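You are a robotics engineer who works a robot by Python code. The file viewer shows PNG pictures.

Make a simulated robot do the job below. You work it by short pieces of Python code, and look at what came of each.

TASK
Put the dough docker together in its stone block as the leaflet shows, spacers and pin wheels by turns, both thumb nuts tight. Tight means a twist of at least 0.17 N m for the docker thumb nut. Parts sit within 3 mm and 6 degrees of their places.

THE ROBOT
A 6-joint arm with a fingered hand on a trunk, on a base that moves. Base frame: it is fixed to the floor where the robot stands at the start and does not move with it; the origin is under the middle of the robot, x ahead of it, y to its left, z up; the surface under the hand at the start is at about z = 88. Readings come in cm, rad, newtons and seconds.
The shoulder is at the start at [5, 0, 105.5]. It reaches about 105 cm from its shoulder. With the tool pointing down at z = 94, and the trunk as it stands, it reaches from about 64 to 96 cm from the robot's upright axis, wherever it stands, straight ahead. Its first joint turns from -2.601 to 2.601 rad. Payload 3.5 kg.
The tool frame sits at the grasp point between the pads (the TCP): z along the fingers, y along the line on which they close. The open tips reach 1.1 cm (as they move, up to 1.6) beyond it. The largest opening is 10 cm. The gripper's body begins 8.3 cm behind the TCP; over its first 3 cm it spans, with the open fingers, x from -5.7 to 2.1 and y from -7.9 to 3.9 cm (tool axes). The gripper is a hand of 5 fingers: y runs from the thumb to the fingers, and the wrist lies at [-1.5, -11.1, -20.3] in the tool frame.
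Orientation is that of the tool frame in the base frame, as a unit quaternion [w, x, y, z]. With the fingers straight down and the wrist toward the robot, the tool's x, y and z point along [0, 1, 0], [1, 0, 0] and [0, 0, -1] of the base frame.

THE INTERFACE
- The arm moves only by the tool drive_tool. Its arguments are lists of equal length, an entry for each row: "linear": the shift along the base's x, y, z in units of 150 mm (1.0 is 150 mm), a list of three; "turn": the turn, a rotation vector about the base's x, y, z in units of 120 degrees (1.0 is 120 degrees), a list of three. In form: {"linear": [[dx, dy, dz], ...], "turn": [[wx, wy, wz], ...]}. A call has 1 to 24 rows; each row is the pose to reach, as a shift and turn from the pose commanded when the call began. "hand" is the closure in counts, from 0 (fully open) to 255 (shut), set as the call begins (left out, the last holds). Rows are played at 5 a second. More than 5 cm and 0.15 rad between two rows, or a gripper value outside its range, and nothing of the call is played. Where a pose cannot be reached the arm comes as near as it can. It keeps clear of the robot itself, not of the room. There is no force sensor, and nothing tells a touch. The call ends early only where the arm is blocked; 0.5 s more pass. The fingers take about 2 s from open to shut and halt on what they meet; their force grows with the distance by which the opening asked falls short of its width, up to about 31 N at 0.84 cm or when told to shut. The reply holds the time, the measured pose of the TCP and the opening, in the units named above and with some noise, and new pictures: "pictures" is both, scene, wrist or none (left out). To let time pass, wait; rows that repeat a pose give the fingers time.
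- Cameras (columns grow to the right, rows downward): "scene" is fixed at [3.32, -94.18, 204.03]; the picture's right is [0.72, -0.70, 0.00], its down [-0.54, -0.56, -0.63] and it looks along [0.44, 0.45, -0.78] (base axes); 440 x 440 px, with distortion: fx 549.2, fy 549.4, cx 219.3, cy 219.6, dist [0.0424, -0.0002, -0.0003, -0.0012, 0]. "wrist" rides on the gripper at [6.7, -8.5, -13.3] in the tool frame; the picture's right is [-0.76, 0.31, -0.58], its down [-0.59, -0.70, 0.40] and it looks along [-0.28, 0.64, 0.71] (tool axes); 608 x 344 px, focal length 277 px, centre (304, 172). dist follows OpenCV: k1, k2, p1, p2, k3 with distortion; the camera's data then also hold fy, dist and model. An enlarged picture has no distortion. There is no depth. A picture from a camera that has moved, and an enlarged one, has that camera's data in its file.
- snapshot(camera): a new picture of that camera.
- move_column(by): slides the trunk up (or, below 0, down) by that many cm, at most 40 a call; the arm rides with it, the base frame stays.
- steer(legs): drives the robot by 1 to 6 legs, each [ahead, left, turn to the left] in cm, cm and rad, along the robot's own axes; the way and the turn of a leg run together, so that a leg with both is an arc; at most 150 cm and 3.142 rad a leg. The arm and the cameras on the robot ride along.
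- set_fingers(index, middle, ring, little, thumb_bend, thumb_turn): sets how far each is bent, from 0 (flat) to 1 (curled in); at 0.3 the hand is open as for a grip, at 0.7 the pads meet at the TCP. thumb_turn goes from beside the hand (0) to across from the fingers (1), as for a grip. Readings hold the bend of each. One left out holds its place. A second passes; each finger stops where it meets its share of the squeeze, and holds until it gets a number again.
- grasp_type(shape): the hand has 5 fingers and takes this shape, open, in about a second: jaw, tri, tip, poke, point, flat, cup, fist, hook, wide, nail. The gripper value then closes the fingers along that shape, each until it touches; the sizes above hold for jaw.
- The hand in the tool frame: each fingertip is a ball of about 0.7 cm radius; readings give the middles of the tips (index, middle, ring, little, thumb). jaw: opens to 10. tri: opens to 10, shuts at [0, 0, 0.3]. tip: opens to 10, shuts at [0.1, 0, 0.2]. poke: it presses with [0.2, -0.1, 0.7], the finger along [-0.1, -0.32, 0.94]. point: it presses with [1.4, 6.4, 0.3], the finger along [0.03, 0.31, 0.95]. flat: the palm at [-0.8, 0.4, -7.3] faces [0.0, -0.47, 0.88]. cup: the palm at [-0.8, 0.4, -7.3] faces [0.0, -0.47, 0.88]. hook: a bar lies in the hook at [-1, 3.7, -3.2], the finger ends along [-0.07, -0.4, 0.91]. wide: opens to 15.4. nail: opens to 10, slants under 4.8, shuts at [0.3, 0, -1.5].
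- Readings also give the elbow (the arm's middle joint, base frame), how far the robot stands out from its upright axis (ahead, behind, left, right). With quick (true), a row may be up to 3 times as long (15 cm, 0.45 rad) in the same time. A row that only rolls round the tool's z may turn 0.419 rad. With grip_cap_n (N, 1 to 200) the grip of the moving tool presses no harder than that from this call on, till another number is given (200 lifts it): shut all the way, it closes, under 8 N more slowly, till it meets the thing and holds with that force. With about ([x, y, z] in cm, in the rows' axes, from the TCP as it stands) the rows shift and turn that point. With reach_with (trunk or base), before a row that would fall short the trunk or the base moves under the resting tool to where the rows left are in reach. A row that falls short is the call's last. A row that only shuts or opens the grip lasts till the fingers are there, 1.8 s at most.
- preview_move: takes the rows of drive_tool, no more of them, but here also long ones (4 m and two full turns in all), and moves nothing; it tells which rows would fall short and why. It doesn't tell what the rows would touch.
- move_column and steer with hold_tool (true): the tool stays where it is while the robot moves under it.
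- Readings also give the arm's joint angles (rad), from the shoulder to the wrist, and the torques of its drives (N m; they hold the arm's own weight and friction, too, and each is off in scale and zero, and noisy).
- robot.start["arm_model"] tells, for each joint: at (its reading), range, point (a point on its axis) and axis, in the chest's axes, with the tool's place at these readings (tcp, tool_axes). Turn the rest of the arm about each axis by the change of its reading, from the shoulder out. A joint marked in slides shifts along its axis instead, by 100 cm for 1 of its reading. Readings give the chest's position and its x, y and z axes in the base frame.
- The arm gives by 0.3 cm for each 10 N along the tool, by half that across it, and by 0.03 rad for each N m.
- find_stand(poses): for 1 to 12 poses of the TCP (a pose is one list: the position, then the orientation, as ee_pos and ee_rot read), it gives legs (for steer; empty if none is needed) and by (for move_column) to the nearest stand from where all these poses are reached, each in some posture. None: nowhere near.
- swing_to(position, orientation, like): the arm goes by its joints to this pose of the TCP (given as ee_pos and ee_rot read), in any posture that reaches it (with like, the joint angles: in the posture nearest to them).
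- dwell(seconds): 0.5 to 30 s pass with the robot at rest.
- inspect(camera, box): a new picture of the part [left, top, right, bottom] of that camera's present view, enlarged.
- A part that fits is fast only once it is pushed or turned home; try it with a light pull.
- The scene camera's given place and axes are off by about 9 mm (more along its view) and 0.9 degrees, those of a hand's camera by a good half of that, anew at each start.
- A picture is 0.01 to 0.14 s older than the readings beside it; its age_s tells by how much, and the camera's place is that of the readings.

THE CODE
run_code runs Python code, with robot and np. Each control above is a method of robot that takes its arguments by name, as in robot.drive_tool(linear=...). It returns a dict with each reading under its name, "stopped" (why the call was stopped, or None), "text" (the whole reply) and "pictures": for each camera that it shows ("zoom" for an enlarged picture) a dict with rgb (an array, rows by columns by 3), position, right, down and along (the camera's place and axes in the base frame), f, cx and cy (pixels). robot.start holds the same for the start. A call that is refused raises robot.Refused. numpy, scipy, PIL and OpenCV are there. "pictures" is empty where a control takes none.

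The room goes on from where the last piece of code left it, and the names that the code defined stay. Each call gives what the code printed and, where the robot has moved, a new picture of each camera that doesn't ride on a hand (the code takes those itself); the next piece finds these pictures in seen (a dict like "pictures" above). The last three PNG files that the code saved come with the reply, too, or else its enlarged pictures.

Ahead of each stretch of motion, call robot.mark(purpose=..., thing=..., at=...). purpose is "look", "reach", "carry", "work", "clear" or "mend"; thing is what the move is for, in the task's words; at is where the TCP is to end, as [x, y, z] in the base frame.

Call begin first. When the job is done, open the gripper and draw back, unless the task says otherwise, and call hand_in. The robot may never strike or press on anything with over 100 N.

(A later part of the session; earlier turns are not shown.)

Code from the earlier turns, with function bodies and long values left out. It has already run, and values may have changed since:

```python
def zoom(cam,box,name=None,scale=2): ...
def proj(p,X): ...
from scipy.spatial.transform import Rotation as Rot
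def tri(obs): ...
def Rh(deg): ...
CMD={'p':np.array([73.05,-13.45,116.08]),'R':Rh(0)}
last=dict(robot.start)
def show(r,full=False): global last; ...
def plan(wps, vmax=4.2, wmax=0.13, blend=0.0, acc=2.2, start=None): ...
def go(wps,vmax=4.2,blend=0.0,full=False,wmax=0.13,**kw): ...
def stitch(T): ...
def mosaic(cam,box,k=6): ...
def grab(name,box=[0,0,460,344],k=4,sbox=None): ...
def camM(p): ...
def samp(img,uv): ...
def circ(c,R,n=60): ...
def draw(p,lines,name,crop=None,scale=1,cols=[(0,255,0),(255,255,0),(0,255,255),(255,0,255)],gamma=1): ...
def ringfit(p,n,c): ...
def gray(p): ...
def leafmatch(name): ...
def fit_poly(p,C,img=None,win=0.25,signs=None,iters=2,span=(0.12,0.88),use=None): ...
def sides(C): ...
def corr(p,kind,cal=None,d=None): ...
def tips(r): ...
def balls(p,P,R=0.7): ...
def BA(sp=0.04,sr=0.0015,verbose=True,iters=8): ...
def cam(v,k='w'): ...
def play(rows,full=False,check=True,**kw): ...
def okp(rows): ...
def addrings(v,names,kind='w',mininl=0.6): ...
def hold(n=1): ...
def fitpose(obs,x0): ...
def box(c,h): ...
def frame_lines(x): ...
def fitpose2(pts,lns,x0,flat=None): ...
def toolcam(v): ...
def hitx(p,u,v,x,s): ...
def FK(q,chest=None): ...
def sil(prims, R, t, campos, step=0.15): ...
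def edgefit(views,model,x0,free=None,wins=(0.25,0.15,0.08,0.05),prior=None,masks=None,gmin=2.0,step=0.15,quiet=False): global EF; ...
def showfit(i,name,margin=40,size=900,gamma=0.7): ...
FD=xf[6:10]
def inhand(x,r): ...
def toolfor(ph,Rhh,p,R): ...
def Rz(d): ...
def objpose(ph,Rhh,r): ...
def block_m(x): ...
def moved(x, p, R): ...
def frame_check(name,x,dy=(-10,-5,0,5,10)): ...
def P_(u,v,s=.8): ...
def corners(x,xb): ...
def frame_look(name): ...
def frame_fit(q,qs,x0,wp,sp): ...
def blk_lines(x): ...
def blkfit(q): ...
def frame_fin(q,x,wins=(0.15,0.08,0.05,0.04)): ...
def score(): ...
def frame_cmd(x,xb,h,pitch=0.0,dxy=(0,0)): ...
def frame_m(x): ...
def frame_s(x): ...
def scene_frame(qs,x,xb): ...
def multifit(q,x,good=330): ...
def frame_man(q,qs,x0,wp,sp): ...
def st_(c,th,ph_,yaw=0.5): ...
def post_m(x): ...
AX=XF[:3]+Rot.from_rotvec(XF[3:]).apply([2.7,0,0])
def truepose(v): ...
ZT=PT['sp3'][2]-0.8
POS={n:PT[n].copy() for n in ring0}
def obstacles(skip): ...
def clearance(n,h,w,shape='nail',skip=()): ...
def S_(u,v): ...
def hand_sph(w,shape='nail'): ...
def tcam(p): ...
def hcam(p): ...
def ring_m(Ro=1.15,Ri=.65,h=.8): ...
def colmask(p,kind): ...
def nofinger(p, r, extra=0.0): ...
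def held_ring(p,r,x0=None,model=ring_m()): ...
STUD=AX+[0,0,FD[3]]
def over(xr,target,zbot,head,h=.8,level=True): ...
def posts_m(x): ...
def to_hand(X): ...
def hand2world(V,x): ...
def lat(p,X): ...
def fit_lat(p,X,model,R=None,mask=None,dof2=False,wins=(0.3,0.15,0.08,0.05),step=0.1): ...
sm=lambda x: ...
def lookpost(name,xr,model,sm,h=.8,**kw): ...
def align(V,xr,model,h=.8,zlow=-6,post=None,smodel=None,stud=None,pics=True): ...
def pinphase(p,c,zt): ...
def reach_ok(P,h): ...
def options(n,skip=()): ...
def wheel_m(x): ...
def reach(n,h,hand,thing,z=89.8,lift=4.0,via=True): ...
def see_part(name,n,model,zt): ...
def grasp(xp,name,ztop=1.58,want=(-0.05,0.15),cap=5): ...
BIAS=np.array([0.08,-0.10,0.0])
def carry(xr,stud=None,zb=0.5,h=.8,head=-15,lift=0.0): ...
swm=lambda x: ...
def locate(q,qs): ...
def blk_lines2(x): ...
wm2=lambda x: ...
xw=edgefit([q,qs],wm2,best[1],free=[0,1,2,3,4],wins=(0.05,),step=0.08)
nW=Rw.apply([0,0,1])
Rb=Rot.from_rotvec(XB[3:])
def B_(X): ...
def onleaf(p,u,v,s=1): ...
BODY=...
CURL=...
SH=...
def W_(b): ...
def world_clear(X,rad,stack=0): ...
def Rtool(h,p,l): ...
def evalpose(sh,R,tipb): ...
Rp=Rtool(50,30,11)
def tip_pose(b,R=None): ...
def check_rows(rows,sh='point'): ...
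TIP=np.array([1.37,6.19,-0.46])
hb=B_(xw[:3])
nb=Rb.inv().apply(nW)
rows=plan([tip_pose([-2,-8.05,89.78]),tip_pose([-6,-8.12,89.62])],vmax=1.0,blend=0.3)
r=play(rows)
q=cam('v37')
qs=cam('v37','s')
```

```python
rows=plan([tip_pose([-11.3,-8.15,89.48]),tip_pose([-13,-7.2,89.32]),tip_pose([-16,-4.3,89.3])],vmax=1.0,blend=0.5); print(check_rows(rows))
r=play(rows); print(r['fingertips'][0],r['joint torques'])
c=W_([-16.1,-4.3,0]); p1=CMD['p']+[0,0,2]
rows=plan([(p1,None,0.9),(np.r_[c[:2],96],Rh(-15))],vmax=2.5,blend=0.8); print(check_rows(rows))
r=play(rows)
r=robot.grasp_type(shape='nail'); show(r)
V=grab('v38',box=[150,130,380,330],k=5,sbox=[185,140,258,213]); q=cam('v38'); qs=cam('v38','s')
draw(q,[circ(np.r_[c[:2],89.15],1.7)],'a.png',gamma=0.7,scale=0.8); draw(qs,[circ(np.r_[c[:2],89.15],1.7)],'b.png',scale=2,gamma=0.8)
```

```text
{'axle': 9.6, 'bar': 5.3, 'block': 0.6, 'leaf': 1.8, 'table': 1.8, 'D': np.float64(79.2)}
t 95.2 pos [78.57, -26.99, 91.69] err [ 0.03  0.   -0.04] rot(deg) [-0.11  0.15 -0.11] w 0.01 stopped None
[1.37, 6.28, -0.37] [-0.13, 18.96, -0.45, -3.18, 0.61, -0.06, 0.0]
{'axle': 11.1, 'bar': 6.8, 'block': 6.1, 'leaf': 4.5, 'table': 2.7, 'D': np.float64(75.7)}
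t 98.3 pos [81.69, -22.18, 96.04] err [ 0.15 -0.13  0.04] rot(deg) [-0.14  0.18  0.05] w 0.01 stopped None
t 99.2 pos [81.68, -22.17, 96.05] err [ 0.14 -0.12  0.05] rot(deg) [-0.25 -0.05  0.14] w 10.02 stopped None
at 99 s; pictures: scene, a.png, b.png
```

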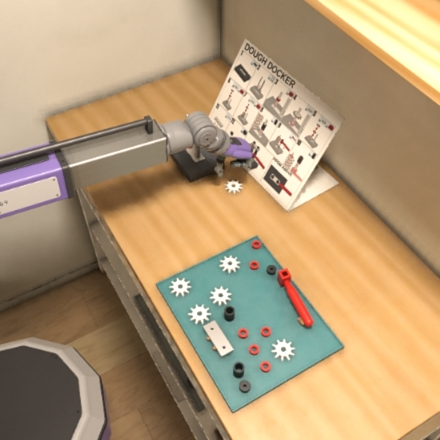

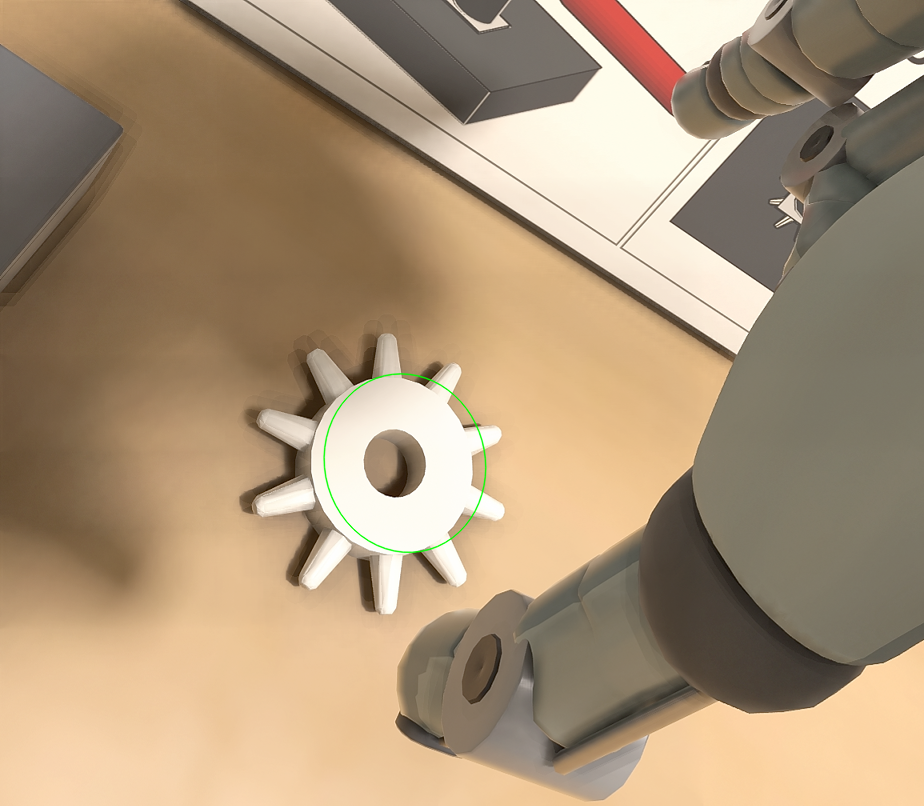

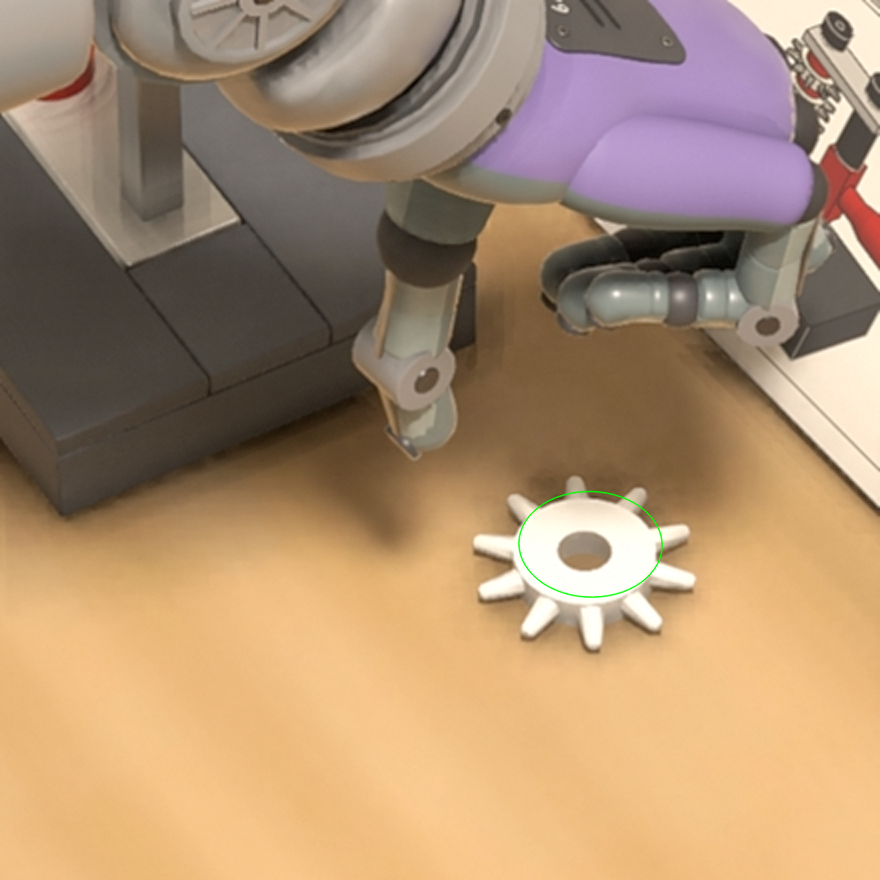

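```python
X,e_=tri([(q,395,463,.8),(qs,585,551,2)]); a,b=ringfit(qs,'w',X); print(X,e_)
xs=edgefit([qs],wheel_m,np.r_[X[:2],89.15,0,0,0],free=[0,1],wins=(0.2,0.1,0.05),step=0.08); POS['w2']=xs[:3].copy()
xq=edgefit([q],wheel_m,np.r_[X,0,0,0],free=[0,1,2],wins=(0.2,0.1,0.05),step=0.08); print(xs[:3],xq[:3])
a=np.linspace(0,2*np.pi,360,endpoint=False)
def pinphase(p,c,zt):
    a=np.linspace(0,2*np.pi,360,endpoint=False); tot=0
    for rr in(2.1,2.3,2.5):
        X=np.c_[c[0]+rr*np.cos(a),c[1]+rr*np.sin(a),np.full(360,zt-0.36)]; uv=proj(p,X); I=samp(p['rgb'].astype(float).min(2),uv); tot+=(I*np.exp(1j*10*a)).sum()
    return np.degrees(np.angle(tot))/10
print(pinphase(q,xq[:3],xq[2]),pinphase(qs,xs[:3],xs[2]))
h=pinphase(q,xq[:3],xq[2])+18; h=(h+40)%36-40; print(h)
off=Rz(h).apply([0.2,0.12,0]); P=np.r_[POS['w2'][:2]-off[:2],89.25]
rows=[(CMD['p']+(P+[0,0,3.5]-CMD['p'])*(i+1)/6,Rh(-15+(h+15)*(i+1)/6)) for i in range(6)]; rows+=plan([(P,None)],vmax=0.8,start=rows[-1])
r=play(rows,hand=135); print(r['fingertips'],r['joint torques']); xp=see_part('v39','w2',wheel_m,89.15)
```

```text
[ 81.51 -21.94  88.83] [0.01, 0.01]
edges [304] inl 0.9 med 0.009 sd [0.002, 0.002]
edges [298] inl 0.98 med 0.003 sd [0.005, 0.006, 0.014]
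[ 81.28 -22.11  89.15] [ 81.53 -21.94  88.82]
13.826472260420749 13.226872945676059
-4.173527739579242
t 101.8 pos [81.06, -22.39, 89.3] err [-0.01 -0.18  0.05] rot(deg) [-0.25 -0.07  0.2 ] w 4.7 stopped None
[[0.06, 2.97, -1.4], [-0.97, -1.15, -3.32], [-2.38, -1.64, -4.08], [-3.24, -1.62, -4.89], [0.14, -3.1, -1.17]] [-0.37, 18.14, -0.08, -5.7, 0.71, 0.52, -0.14]
part in hand [ 0.49  0.35 -0.43] expected [ 0.2   0.12 -0.1 ] score 286
gap angle -0.658150373010443
at 102 s; pictures: scene, a.png
```

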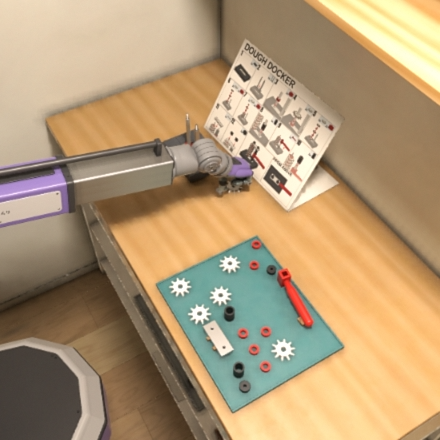

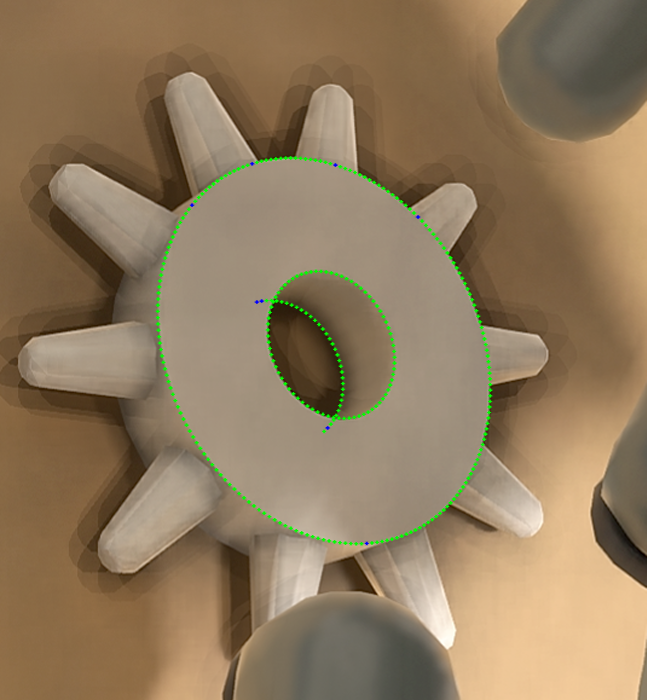

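```python
V=grasp(xp,'v40',ztop=1.62,want=(0.2,0.13),cap=3); xr=held_ring(V['w'],last,np.r_[0.3,0.12,1.5,0,0,0],wheel_m); i0=showfit(0,None,size=600,margin=170)
r=robot.dwell(seconds=1.0); show(r); print(r['fingertips'][0],r['fingertips'][4],r['joint torques'][1])
V=grab('v41',box=[215,135,375,290],k=6); xr=held_ring(V['w'],last,xr,wheel_m); showfit(0,'a.png',size=800,margin=170);
```

```text
t 103.1 pos [81.25, -22.04, 87.46] err [-0.12 -0.02  0.26] rot(deg) [-0.24  0.09  0.04] w 4.68 stopped None
contact torque 5.7
t 104.1 pos [81.34, -22.09, 87.42] err [-0.03 -0.07  0.22] rot(deg) [-0.34 -0.47  0.04] w 3.72 stopped None
[0.18, 2.72, -1.42] [0.28, -2.38, -1.43] 5.3
edges [269] inl 0.95 med 0.004 sd [0.013, 0.009, 0.017, 0.003, 0.003]
in hand [0.33 0.13 1.49] tilt [0.65 0.89]
t 105.1 pos [81.48, -21.97, 87.42] err [0.11 0.05 0.22] rot(deg) [-0.34 -0.31  0.04] w 3.72 stopped None
[0.22, 2.59, -1.46] [0.1, -2.48, -1.4] 13.24
edges [276] inl 0.96 med 0.004 sd [0.011, 0.008, 0.015, 0.002, 0.002]
in hand [0.26 0.11 1.53] tilt [0.44 0.51]
at 105 s; pictures: scene, a.png
```

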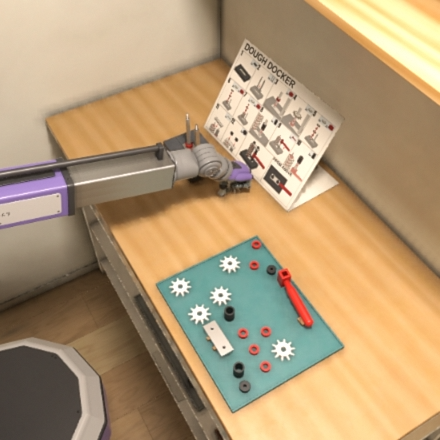

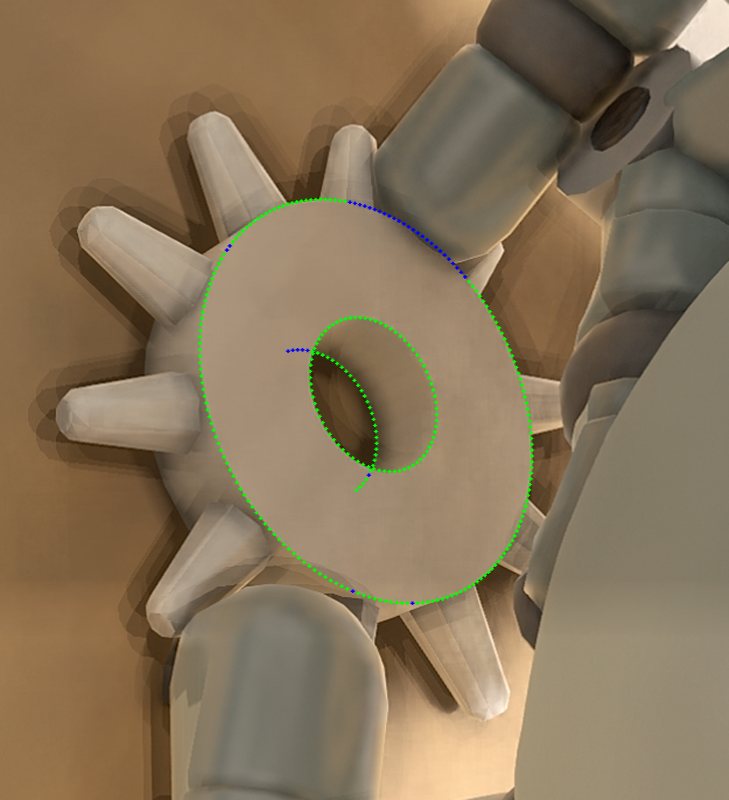

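```python
r=go([(CMD['p']+[0,0,1.2],None)],vmax=0.6); print(r['fingertips'][0],r['fingertips'][4],r['fingertips'][1])
V=grab('v42',box=[235,150,355,275],k=6); xr=held_ring(V['w'],last,xr,wheel_m)
for i in range(3):
    r=robot.dwell(seconds=1.5); last=r; print(r['clock'],r['gripper_width'],r['fingertips'][0],r['fingertips'][4],r['fingertips'][1])
    V=grab('v43',box=[235,150,355,275],k=6); xr=held_ring(V['w'],last,xr,wheel_m)
showfit(0,'a.png',size=800,margin=170);
p=zoom('scene',[218,172,250,204],'b.png',2)
```

```text
t 106.1 pos [81.37, -22.15, 88.39] err [-0.   -0.13 -0.01] rot(deg) [-0.24  0.09  0.12] w 3.63 stopped None
[0.14, 2.57, -1.41] [0.1, -2.48, -1.4] [-0.91, -1.38, -4.0]
edges [272] inl 0.95 med 0.005 sd [0.013, 0.009, 0.017, 0.003, 0.002]
in hand [0.25 0.1  1.47] tilt [1.7  1.78]
107.6 3.63 [0.14, 2.57, -1.41] [0.1, -2.48, -1.4] [-0.91, -1.38, -4.0]
edges [274] inl 0.95 med 0.005 sd [0.013, 0.009, 0.017, 0.003, 0.002]
in hand [0.25 0.1  1.47] tilt [1.69 1.8 ]
109.1 3.63 [0.14, 2.57, -1.41] [0.1, -2.48, -1.4] [-0.91, -1.38, -4.0]
edges [275] inl 0.94 med 0.005 sd [0.013, 0.01, 0.017, 0.003, 0.002]
in hand [0.25 0.1  1.48] tilt [1.69 1.82]
110.6 3.63 [0.14, 2.57, -1.41] [0.1, -2.48, -1.4] [-0.91, -1.38, -4.0]
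edges [274] inl 0.94 med 0.005 sd [0.013, 0.01, 0.018, 0.003, 0.003]
in hand [0.25 0.1  1.48] tilt [1.67 1.84]
at 111 s; pictures: scene, a.png, b.png
```

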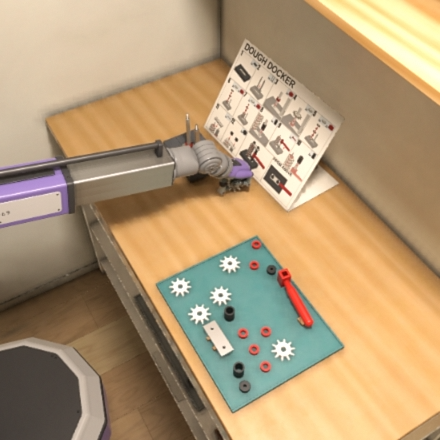

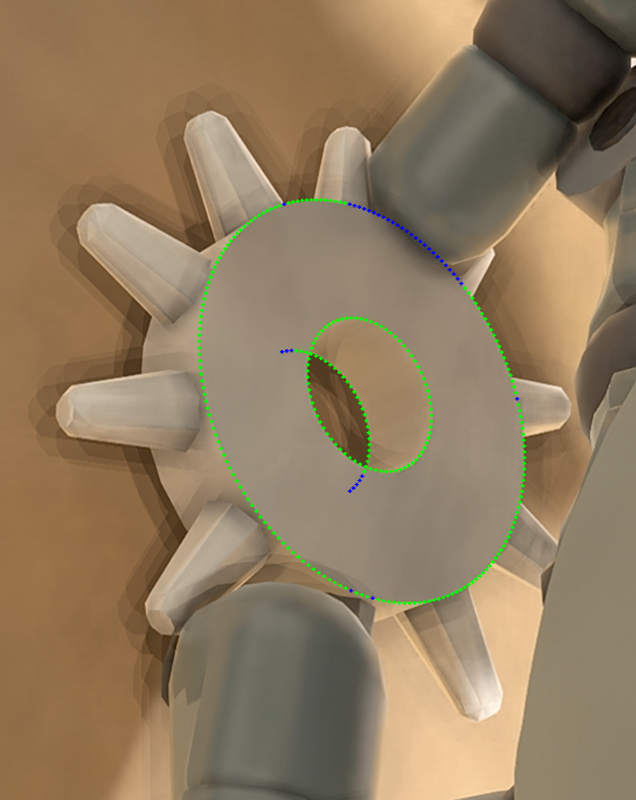

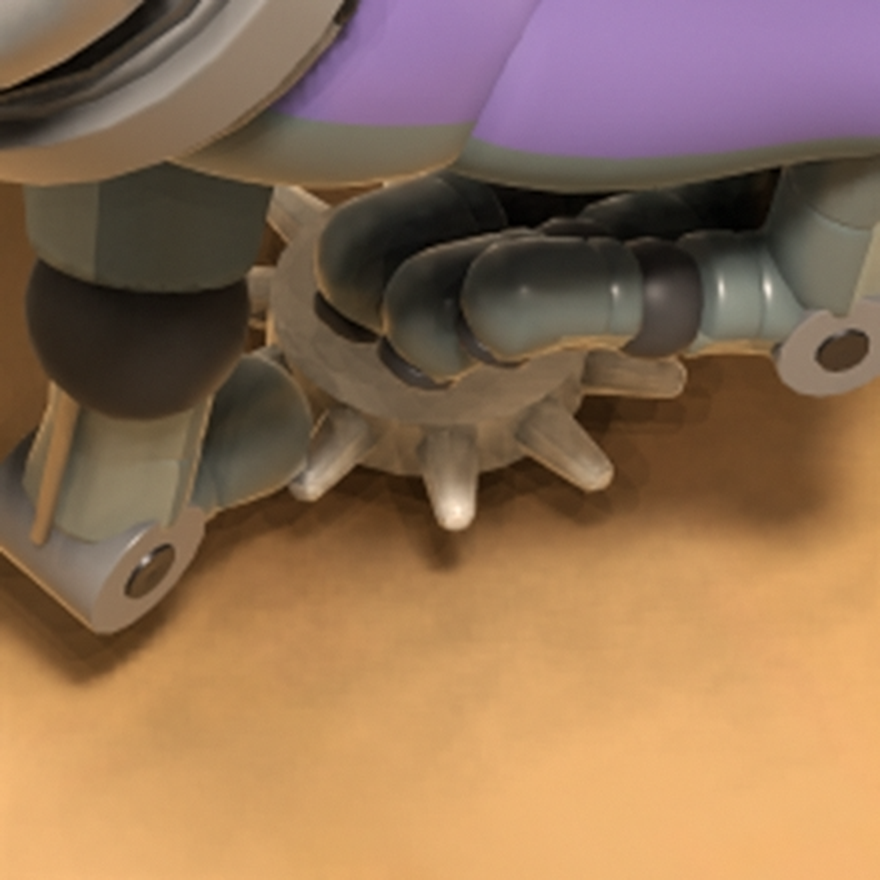

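```python
def carry(xr,stud=None,zb=0.5,h=.8,head=-15,lift=0.0,v=3.0,level=True):
    stud=STUD if stud is None else stud
    p_,R_=over(xr,stud,stud[2]+zb,head,h=h,level=level); p_=p_+BIAS; p0=CMD['p'].copy(); A=p_+[-7.5,-6.5,0]; d=(A-p0)*[1,1,0]; d/=np.linalg.norm(d)
    hi=max(0,STUD[2]+0.5-(stud[2]+zb))
    mid=Rot.from_rotvec((R_*CMD['R'].inv()).as_rotvec()*0.1)*CMD['R']
    W=([(p0+[0,0,lift],None,0.8)] if lift else [])+[(p0+d*1.5+[0,0,lift+4.0],mid,2.0),(A+[0,0,1.0+hi],R_,v),(p_+[0,0,0.9+hi],R_,2.0),(p_,R_,0.7)]
    r=play(plan(W,blend=1.3,wmax=0.11,acc=0.9)); print(r['fingertips'][0],r['fingertips'][4],r['joint torques'][1]); return r
robot.mark(purpose='carry',thing='pin wheel',at=[AX[0],AX[1],100.3])
r=carry(xr); xr,e,zb=lookpost('v44',xr,wheel_m,swm,zlow=-8); draw(cam('v44'),[],'a.png',gamma=0.7,scale=0.7);
```

```text
t 114.2 pos [82.1, -2.81, 103.36] err [0.01 0.08 0.01] rot(deg) [-0.09  0.25  0.04] w 3.63 stopped None
[0.14, 2.57, -1.41] [0.1, -2.48, -1.4] 16.78
edges [275] inl 0.93 med 0.005 sd [0.013, 0.009, 0.017, 0.003, 0.002]
in hand [0.25 0.1  1.46] tilt [2.12 1.85]
lat w 0.010 s -0.083 offset [ 0.06 -0.06] bottom z 0.38 0.43 scores 105 102 50 tilt [0.3  0.09] axle s 0.059
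at 114 s; pictures: scene, c.png, a.png
```

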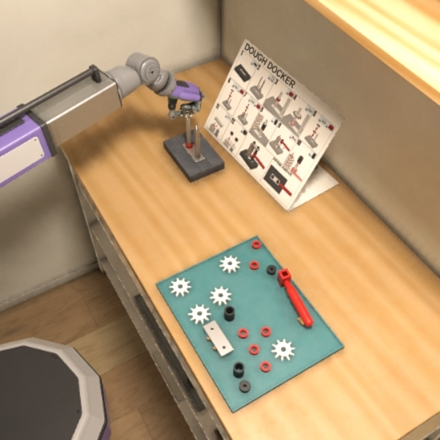

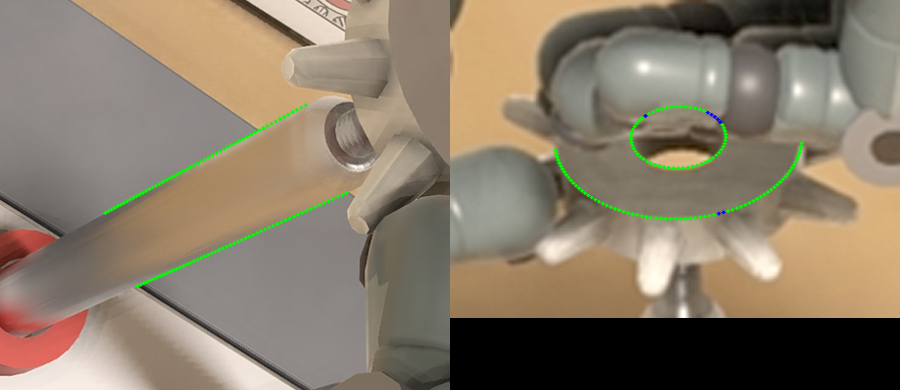

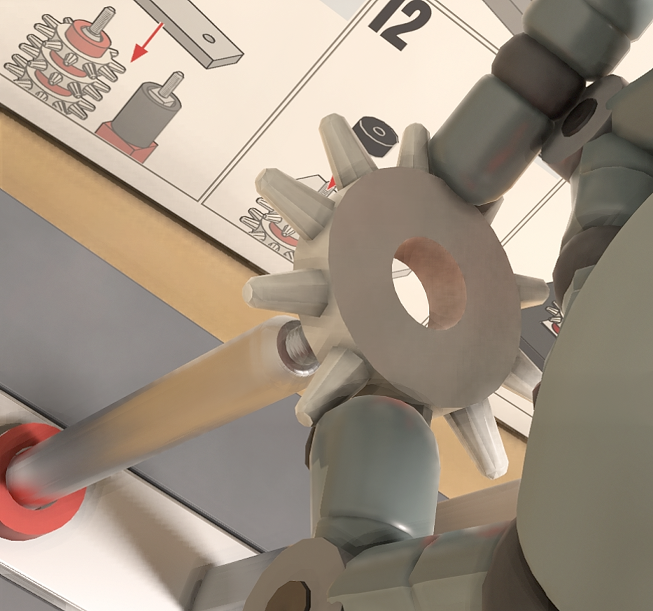

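```python
def insert(e,zb,depth=2.5):
    t0=last['joint torques'][1]; p=CMD['p']+np.r_[-e,0]
    r=go([(p+[0,0,-0.3],None,0.5),(p+[0,0,-(zb+1.5)],None,0.8),(p+[0,0,-(zb+depth)],None,0.45)]); load=t0-r['joint torques'][1]; print('load torque',round(load,1)); return load
def release(hand,thing):
    robot.mark(purpose='clear',thing=thing,at=[float(v) for v in CMD['p']+[0,0,3.8]])
    r=play(hold(1),hand=hand,check=False); print(r['fingertips'][0],r['fingertips'][4])
def stackpic(name='b.png'):
    p=mosaic('scene',[160,100,233,173]); draw(corr(p,'s'),[],name,scale=2); return p
load=insert(e,zb)
if load<2: release(134,'pin wheel')
stackpic(); V=grab('v45',box=[160,130,380,320],k=4); draw(cam('v45'),[],'a.png',gamma=0.7,scale=0.9);
```

```text
t 115.7 pos [82.02, -2.64, 100.52] err [-0.01  0.2   0.08] rot(deg) [-0.09  0.25  0.04] w 3.63 stopped None
load torque -1.0
t 116.8 pos [82.04, -2.65, 100.56] err [0.01 0.19 0.12] rot(deg) [-0.09  0.25  0.04] w 4.7 stopped None
[0.12, 3.08, -1.48] [0.14, -3.08, -1.21]
at 117 s; pictures: scene, b.png, a.png
```

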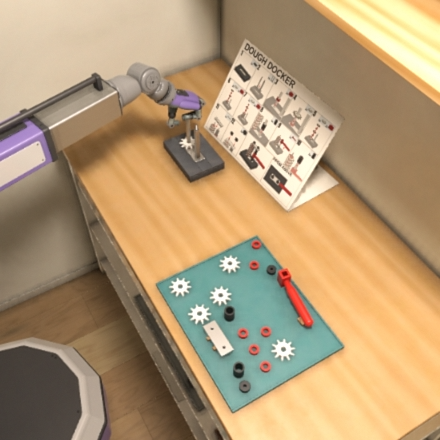

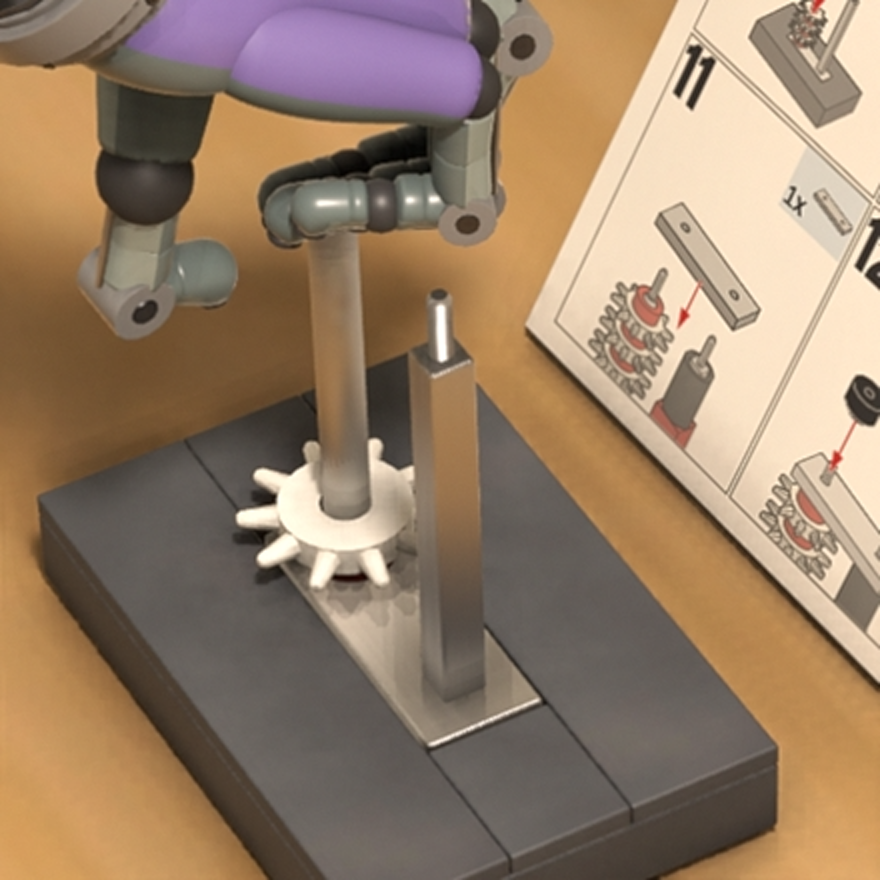

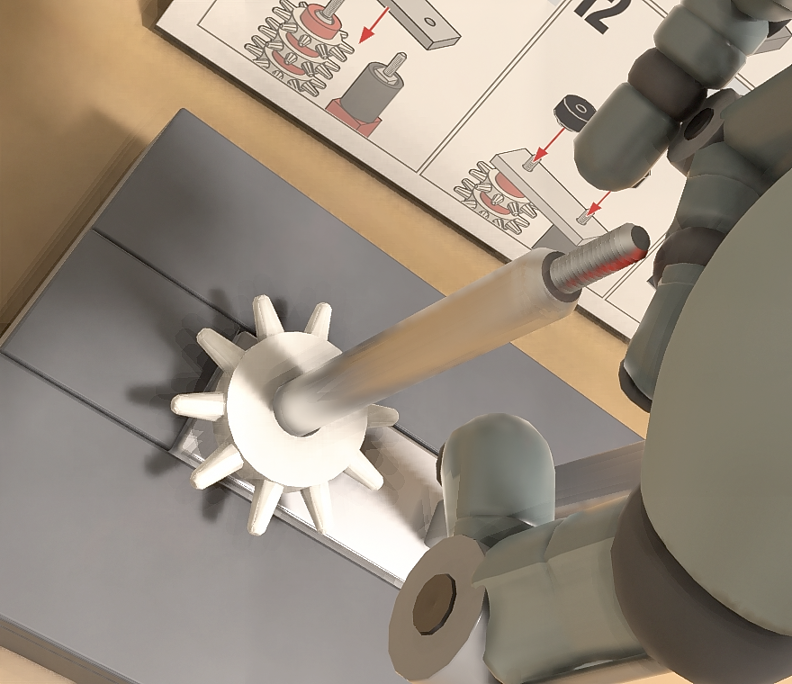

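```python
del POS['w2']
def grasp(xp,name,ztop=1.6,want=(-0.05,0.17),cap=4,wait=8):
    Q=CMD['R']*Rh(0).inv(); d=Q.apply([xp[0]-want[0],xp[1]-want[1],0]); dz=ztop-xp[2]; t0=last['joint torques'][1]
    r=go([(CMD['p']+d+[0,0,-0.4],None),(CMD['p']+d+[0,0,-dz],None)],vmax=0.7); print('contact torque',round(t0-r['joint torques'][1],1))
    r=play(hold(wait),hand=255,grip_cap_n=cap,check=False); print(r['fingertips'][0],r['fingertips'][4],round(t0-r['joint torques'][1],1))
    return grab(name,box=[225,140,365,285],k=6)
NV=[50]
def nv(): NV[0]+=1; return 'v%d'%NV[0]
def pick(n,h):
    w=n[0]=='w'; model=wheel_m if w else ring_m()
    reach(n,h,136 if w else 168,'pin wheel' if w else 'spacer'); xp=see_part(nv(),n,model,ZT+.8)
    assert np.linalg.norm(xp[:2]-[-.05,.12])<0.6 and abs(xp[2]+.1)<0.4
    V=grasp(xp,nv(),ztop=1.6,want=(0.15,0.16) if w else(-0.05,0.17),cap=3 if w else 4)
    xr=held_ring(V['w'],last,np.r_[0.27 if w else 0,0.14,1.5,0,0,0],model); showfit(0,'b.png',size=600,margin=130); return xr
print(options('sp2'))
xr=pick('sp2',-6)
```

```text
[(-132.0, 0.01), (-129.0, 0.1), (-126.0, 0.23), (-123.0, 0.38), (-120.0, 0.56), (-117.0, 0.76), (-114.0, 0.97), (-111.0, 1.15), (-108.0, 0.99), (-105.0, 0.83), (-102.0, 0.67), (-99.0, 0.52), (-96.0, 0.37), (-93.0, 0.24), (-90.0, 0.12), (-87.0, -0.03), (-84.0, -0.13), (-81.0, -0.15), (-78.0, -0.17), (-75.0, -0.19), (-72.0, -0.26), (-69.0, -0.34), (-66.0, -0.35), (-63.0, -0.35), (-60.0, -0.35), (-57.0, -0.35), (-54.0, -0.35), (-51.0, -0.35), (-48.0, -0.35), (-45.0, -0.35), (-42.0, -0.35), (-39.0, -0.35), (-36.0, -0.35), (-33.0, -0.34), (-30.0, -0.26), (-27.0, -0.15), (-24.0, -0.15), (-21.0, -0.15), (-18.0, -0.13), (-15.0, -0.04), (-12.0, 0.1), (-9.0, 0.28), (-6.0, 0.48), (-3.0, 0.66), (0.0, 0.77), (3.0, 0.84), (6.0, 0.82), (9.0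, 0.81), (12.0, 0.8), (15.0, 0.8), (18.0, 0.81), (21.0, 0.82), (24.0, 0.83)]
t 121.4 pos [65.15, -45.11, 89.79] err [ 0.02  0.01 -0.01] rot(deg) [-0.14  0.33  0.16] w 3.47 stopped None
[0.16, 2.48, -1.44] [0.17, -2.42, -1.52] 17.49
part in hand [ 0.05  0.1  -0.13] expected [-0.05  0.12 -0.07] score 273
t 122.5 pos [65.31, -45.17, 88.22] err [0.09 0.03 0.15] rot(deg) [-0.15  0.17  0.09] w 3.48 stopped None
contact torque 1.9
t 125.1 pos [65.19, -45.19, 88.21] err [-0.03  0.01  0.14] rot(deg) [-0.15  0.17  0.09] w 1.8 stopped None
[0.26, 1.55, -1.52] [0.35, -1.75, -1.44] 0.9
edges [221] inl 0.98 med 0.004 sd [0.013, 0.009, 0.018, 0.003, 0.004]
in hand [-0.02  0.1   1.6 ] tilt [ 0.07 -2.65]
at 125 s; pictures: scene, a.png, b.png
```

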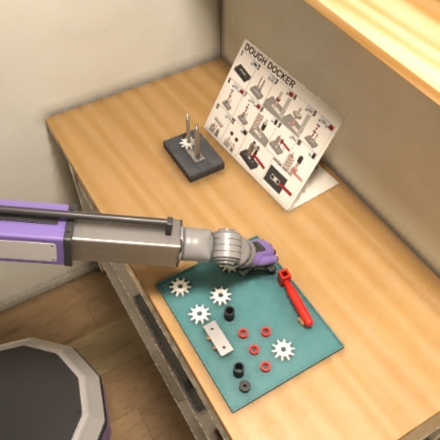

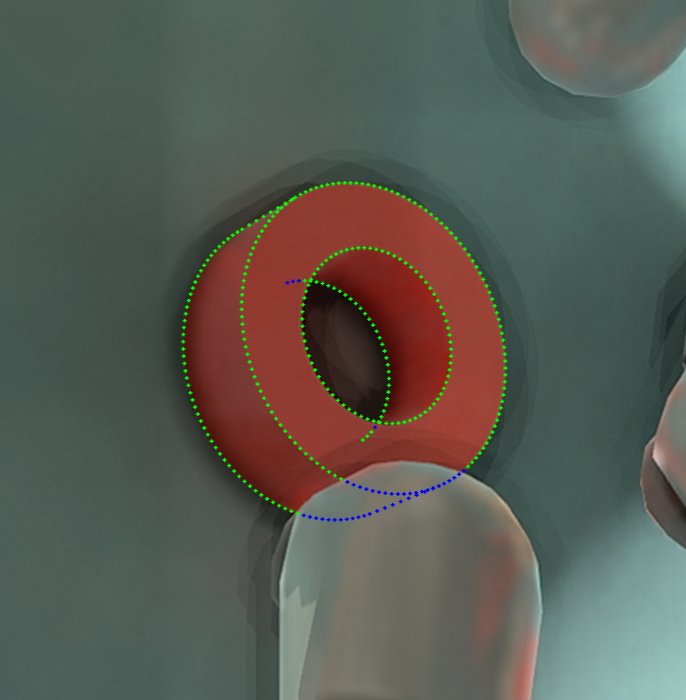

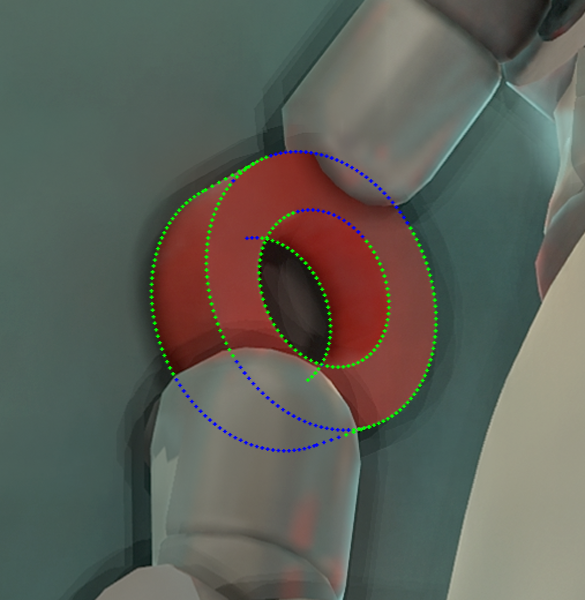

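```python
STACK=[2]
def place(xr,n,depth=2.5,auto=True):
    w=n[0]=='w'; model=wheel_m if w else ring_m(); thing='pin wheel' if w else 'spacer'
    robot.mark(purpose='carry',thing=thing,at=[float(AX[0]),float(AX[1]),100.4])
    x=xr.copy(); x[3:5]=np.radians([1.8,1.8] if w else [0,-2.5])
    r=carry(x,lift=1.2); assert r['gripper_width']>(3.0 if w else 1.2),'lost'
    top=-FD[3]+0.8*STACK[0]
    xr,e,zb=lookpost(nv(),x,model,swm if w else sm,zlow=max(-8,min(top+3.3,-3.3)))
    assert np.linalg.norm(e)<0.4 and abs(zb-0.45)<0.35 and np.degrees(np.linalg.norm(xr[3:5]-x[3:5]))<4
    if not auto: return xr,e,zb
    load=insert(e,zb,depth); assert load<2
    release(134 if w else 166,thing); STACK[0]+=1; POS.pop(n,None); stackpic()
place(xr,'sp2')
```

```text
t 131.1 pos [82.29, -3.03, 103.3] err [ 0.04 -0.15  0.06] rot(deg) [-0.14  0.13  0.21] w 1.67 stopped None
[0.41, 1.49, -1.58] [0.35, -1.75, -1.44] 17.76
edges [227] inl 1.0 med 0.004 sd [0.013, 0.009, 0.018, 0.004, 0.004]
in hand [-0.04  0.08  1.5 ] tilt [-3.48 -4.67]
lat w -0.039 s -0.128 offset [ 0.05 -0.13] bottom z 0.42 0.38 scores 93 94 68 tilt [-4.11 -1.13] axle s 0.06
Traceback (most recent call last):
  File "code95", line 14, in <module>
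    place(xr,'sp2')
    ~~~~~^^^^^^^^^^
  File "code95", line 10, in place
    assert np.linalg.norm(e)<0.4 and abs(zb-0.45)<0.35 and np.degrees(np.linalg.norm(xr[3:5]-x[3:5]))<4
           ^^^^^^^^^^^^^^^^^^^^^^^^^^^^^^^^^^^^^^^^^^^^^^^^^^^^^^^^^^^^^^^^^^^^^^^^^^^^^^^^^^^^^^^^^^^^
AssertionError
at 131 s; pictures: scene, c.png
```

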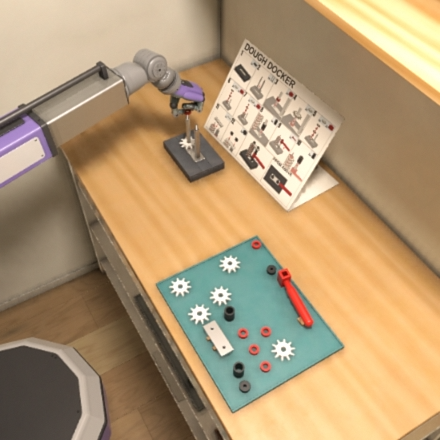

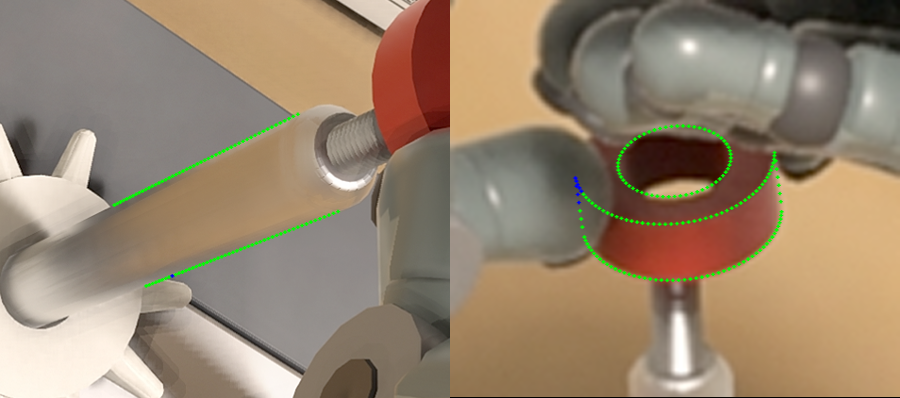

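```python
def insert(e,zb,depth=2.5,xr=None,h=.8,stop1=1.5):
    t0=last['joint torques'][1]; p=CMD['p']+np.r_[-e,0]; R=CMD['R']
    if xr is not None:
        Q=CMD['R']*Rh(0).inv(); Rw=Q*Rot.from_rotvec(xr[3:6]); tl=np.cross([0,0,1],Rw.apply([0,0,1]))
        if np.degrees(np.linalg.norm(tl))>1.2:
            c=Q.apply(xr[:3])+Rw.apply([0,0,-h]); dR=Rot.from_rotvec(-tl); p=p+c-dR.apply(c); R=dR*R
    r=play(plan([(p+[0,0,-0.3],R,0.5),(p+[0,0,-(zb+stop1)],None,0.8),(p+[0,0,-(zb+depth)],None,0.45)],wmax=0.04)); load=t0-r['joint torques'][1]; print('load torque',round(load,1)); return load
def place(xr,n,depth=2.5,auto=True):
    w=n[0]=='w'; model=wheel_m if w else ring_m(); thing='pin wheel' if w else 'spacer'
    robot.mark(purpose='carry',thing=thing,at=[float(AX[0]),float(AX[1]),100.4])
    x=xr.copy(); x[3:5]=np.radians([1.8,1.8] if w else [-1,-3]); x[2]=1.49
    r=carry(x,lift=1.2); assert r['gripper_width']>(3.0 if w else 1.2),'lost'
    top=-FD[3]+0.8*STACK[0]
    xr,e,zb=lookpost(nv(),x,model,swm if w else sm,zlow=max(-8,min(top+3.3,-3.3)))
    global HOV; HOV=(xr,e,zb)
    assert np.linalg.norm(e)<0.4 and abs(zb-0.45)<0.35 and np.degrees(np.linalg.norm(xr[3:5]-x[3:5]))<8
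    if not auto: return xr,e,zb
    finish(n,depth)
def finish(n,depth=2.5):
    xr,e,zb=HOV; w=n[0]=='w'
    load=insert(e,zb,depth,xr); assert load<2
    release(134 if w else 166,'pin wheel' if w else 'spacer'); STACK[0]+=1; POS.pop(n,None); stackpic()
HOV=(np.r_[-0.04,0.08,1.5,np.radians([-3.48,-4.67]),0],np.array([0.05,-0.13]),0.39); finish('sp2')
BIAS=np.array([0.03,-0.03,0.0])
```

```text
t 132.8 pos [82.17, -2.76, 100.41] err [-0.01 -0.05  0.06] rot(deg) [-0.15  0.05  0.21] w 1.66 stopped None
load torque -0.3
t 134.6 pos [82.16, -2.74, 100.44] err [-0.02 -0.03  0.09] rot(deg) [-0.15  0.05  0.21] w 3.51 stopped None
[0.2, 2.46, -1.43] [0.16, -2.48, -1.52]
at 135 s; pictures: scene, b.png
```

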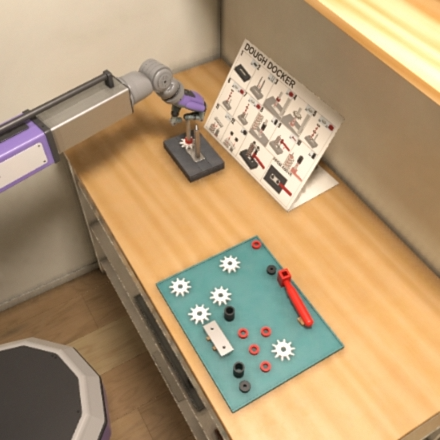

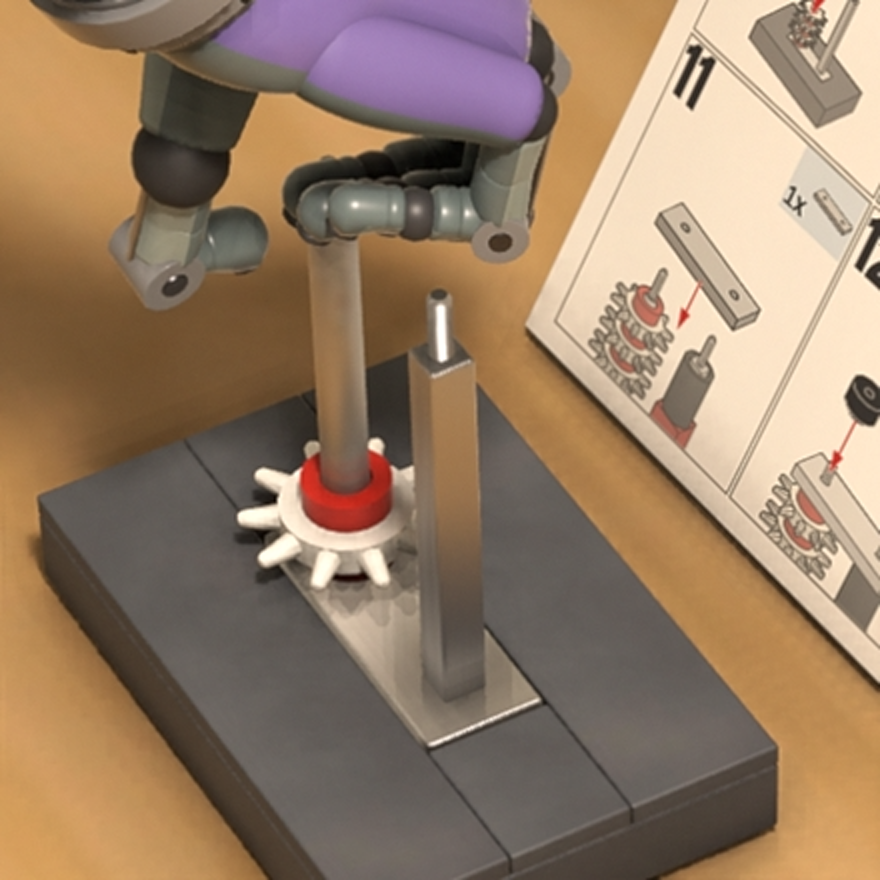

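```python
def pick(n,h):
    w=n[0]=='w'; model=wheel_m if w else ring_m()
    reach(n,h,136 if w else 168,'pin wheel' if w else 'spacer'); xp=see_part(nv(),n,model,ZT+.8)
    assert np.linalg.norm(xp[:2]-[-.05,.12])<0.6 and abs(xp[2]+.1)<0.4
    V=grasp(xp,nv(),ztop=1.66 if w else 1.63,want=(0.15,0.16) if w else(-0.05,0.21),cap=3 if w else 4)
    xr=held_ring(V['w'],last,np.r_[0.27 if w else 0,0.14,1.5,0,0,0],model); showfit(0,'b.png',size=600,margin=130); return xr
print(options('w3')); xr=pick('w3',-14.6)
```

```text
[(-122.6, 0.05), (-86.6, 0.05), (-50.6, 0.32), (-14.6, 2.85), (21.4, 0.78)]
t 139.0 pos [61.1, -40.29, 89.66] err [ 0.01  0.17 -0.14] rot(deg) [-0.41 -0.03 -0.1 ] w 4.65 stopped None
[0.08, 3.09, -1.35] [0.05, -2.94, -1.3] 14.87
part in hand [-0.07  0.03 -0.06] expected [-0.05  0.12 -0.07] score 263
gap angle -0.3278991507580358
t 140.0 pos [60.76, -40.41, 88.22] err [-0.08  0.12  0.14] rot(deg) [-0.39  0.13 -0.1 ] w 4.62 stopped None
contact torque 2.3
t 142.1 pos [60.97, -40.47, 88.19] err [0.13 0.06 0.11] rot(deg) [-0.41 -0.03 -0.1 ] w 3.66 stopped None
[0.25, 2.5, -1.47] [0.22, -2.52, -1.47] 1.8
edges [274] inl 0.96 med 0.004 sd [0.011, 0.008, 0.015, 0.002, 0.002]
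in hand [0.22 0.13 1.54] tilt [0.73 1.02]
at 142 s; pictures: scene, a.png, b.png
```

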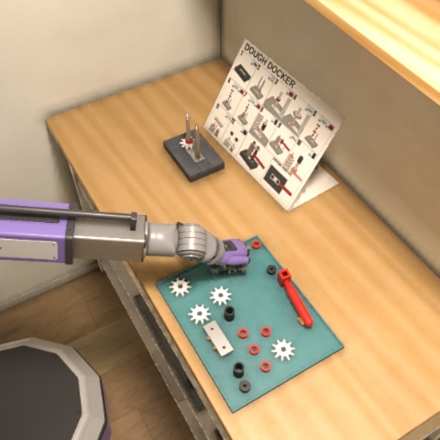

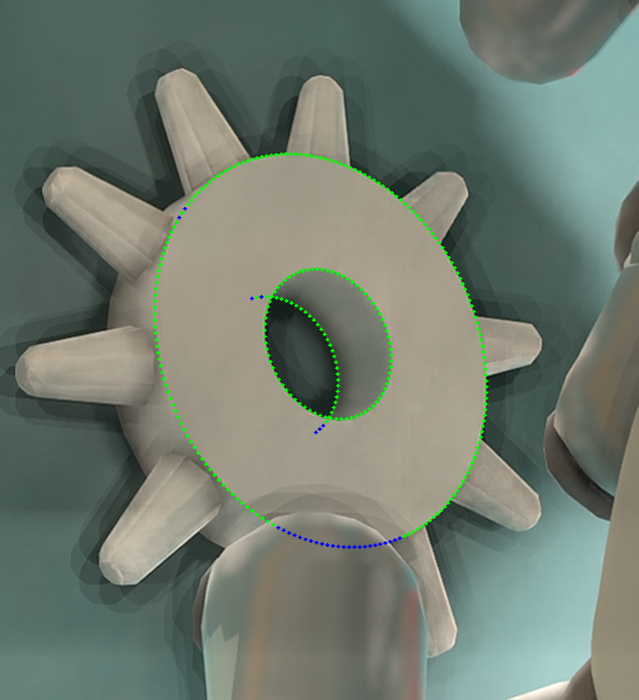

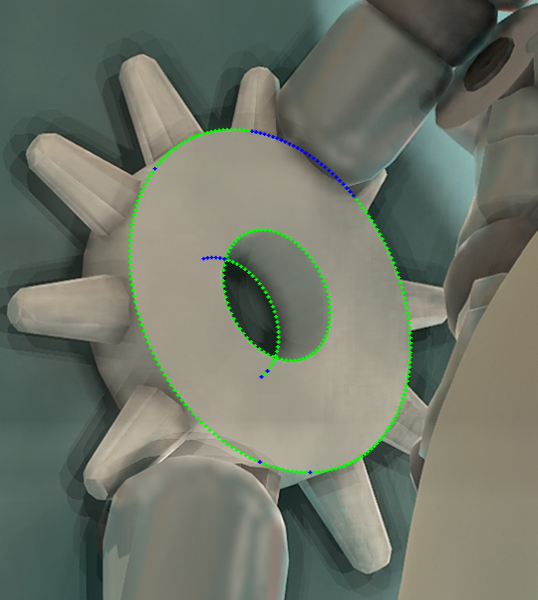

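```python
place(xr,'w3')
```

```text
t 147.9 pos [81.91, -2.75, 103.38] err [-0.15  0.11  0.03] rot(deg) [ 0.02  0.17 -0.05] w 3.6 stopped None
[0.2, 2.61, -1.42] [0.22, -2.52, -1.47] 17.03
edges [274] inl 0.95 med 0.005 sd [0.013, 0.009, 0.017, 0.003, 0.002]
in hand [0.23 0.12 1.5 ] tilt [2.98 1.76]
lat w -0.011 s 0.041 offset [-0.03  0.02] bottom z 0.41 0.49 scores 77 80 40 tilt [ 1.16 -0.39] axle s 0.06
t 149.3 pos [82.05, -2.96, 100.43] err [-0.04 -0.08  0.05] rot(deg) [ 0.02  0.17 -0.05] w 3.58 stopped None
load torque 0.2
t 150.2 pos [82.06, -2.81, 100.44] err [-0.03  0.07  0.06] rot(deg) [ 0.02  0.17 -0.05] w 4.72 stopped None
[0.18, 3.1, -1.46] [0.06, -3.04, -1.36]
at 150 s; pictures: scene, c.png, b.png
```

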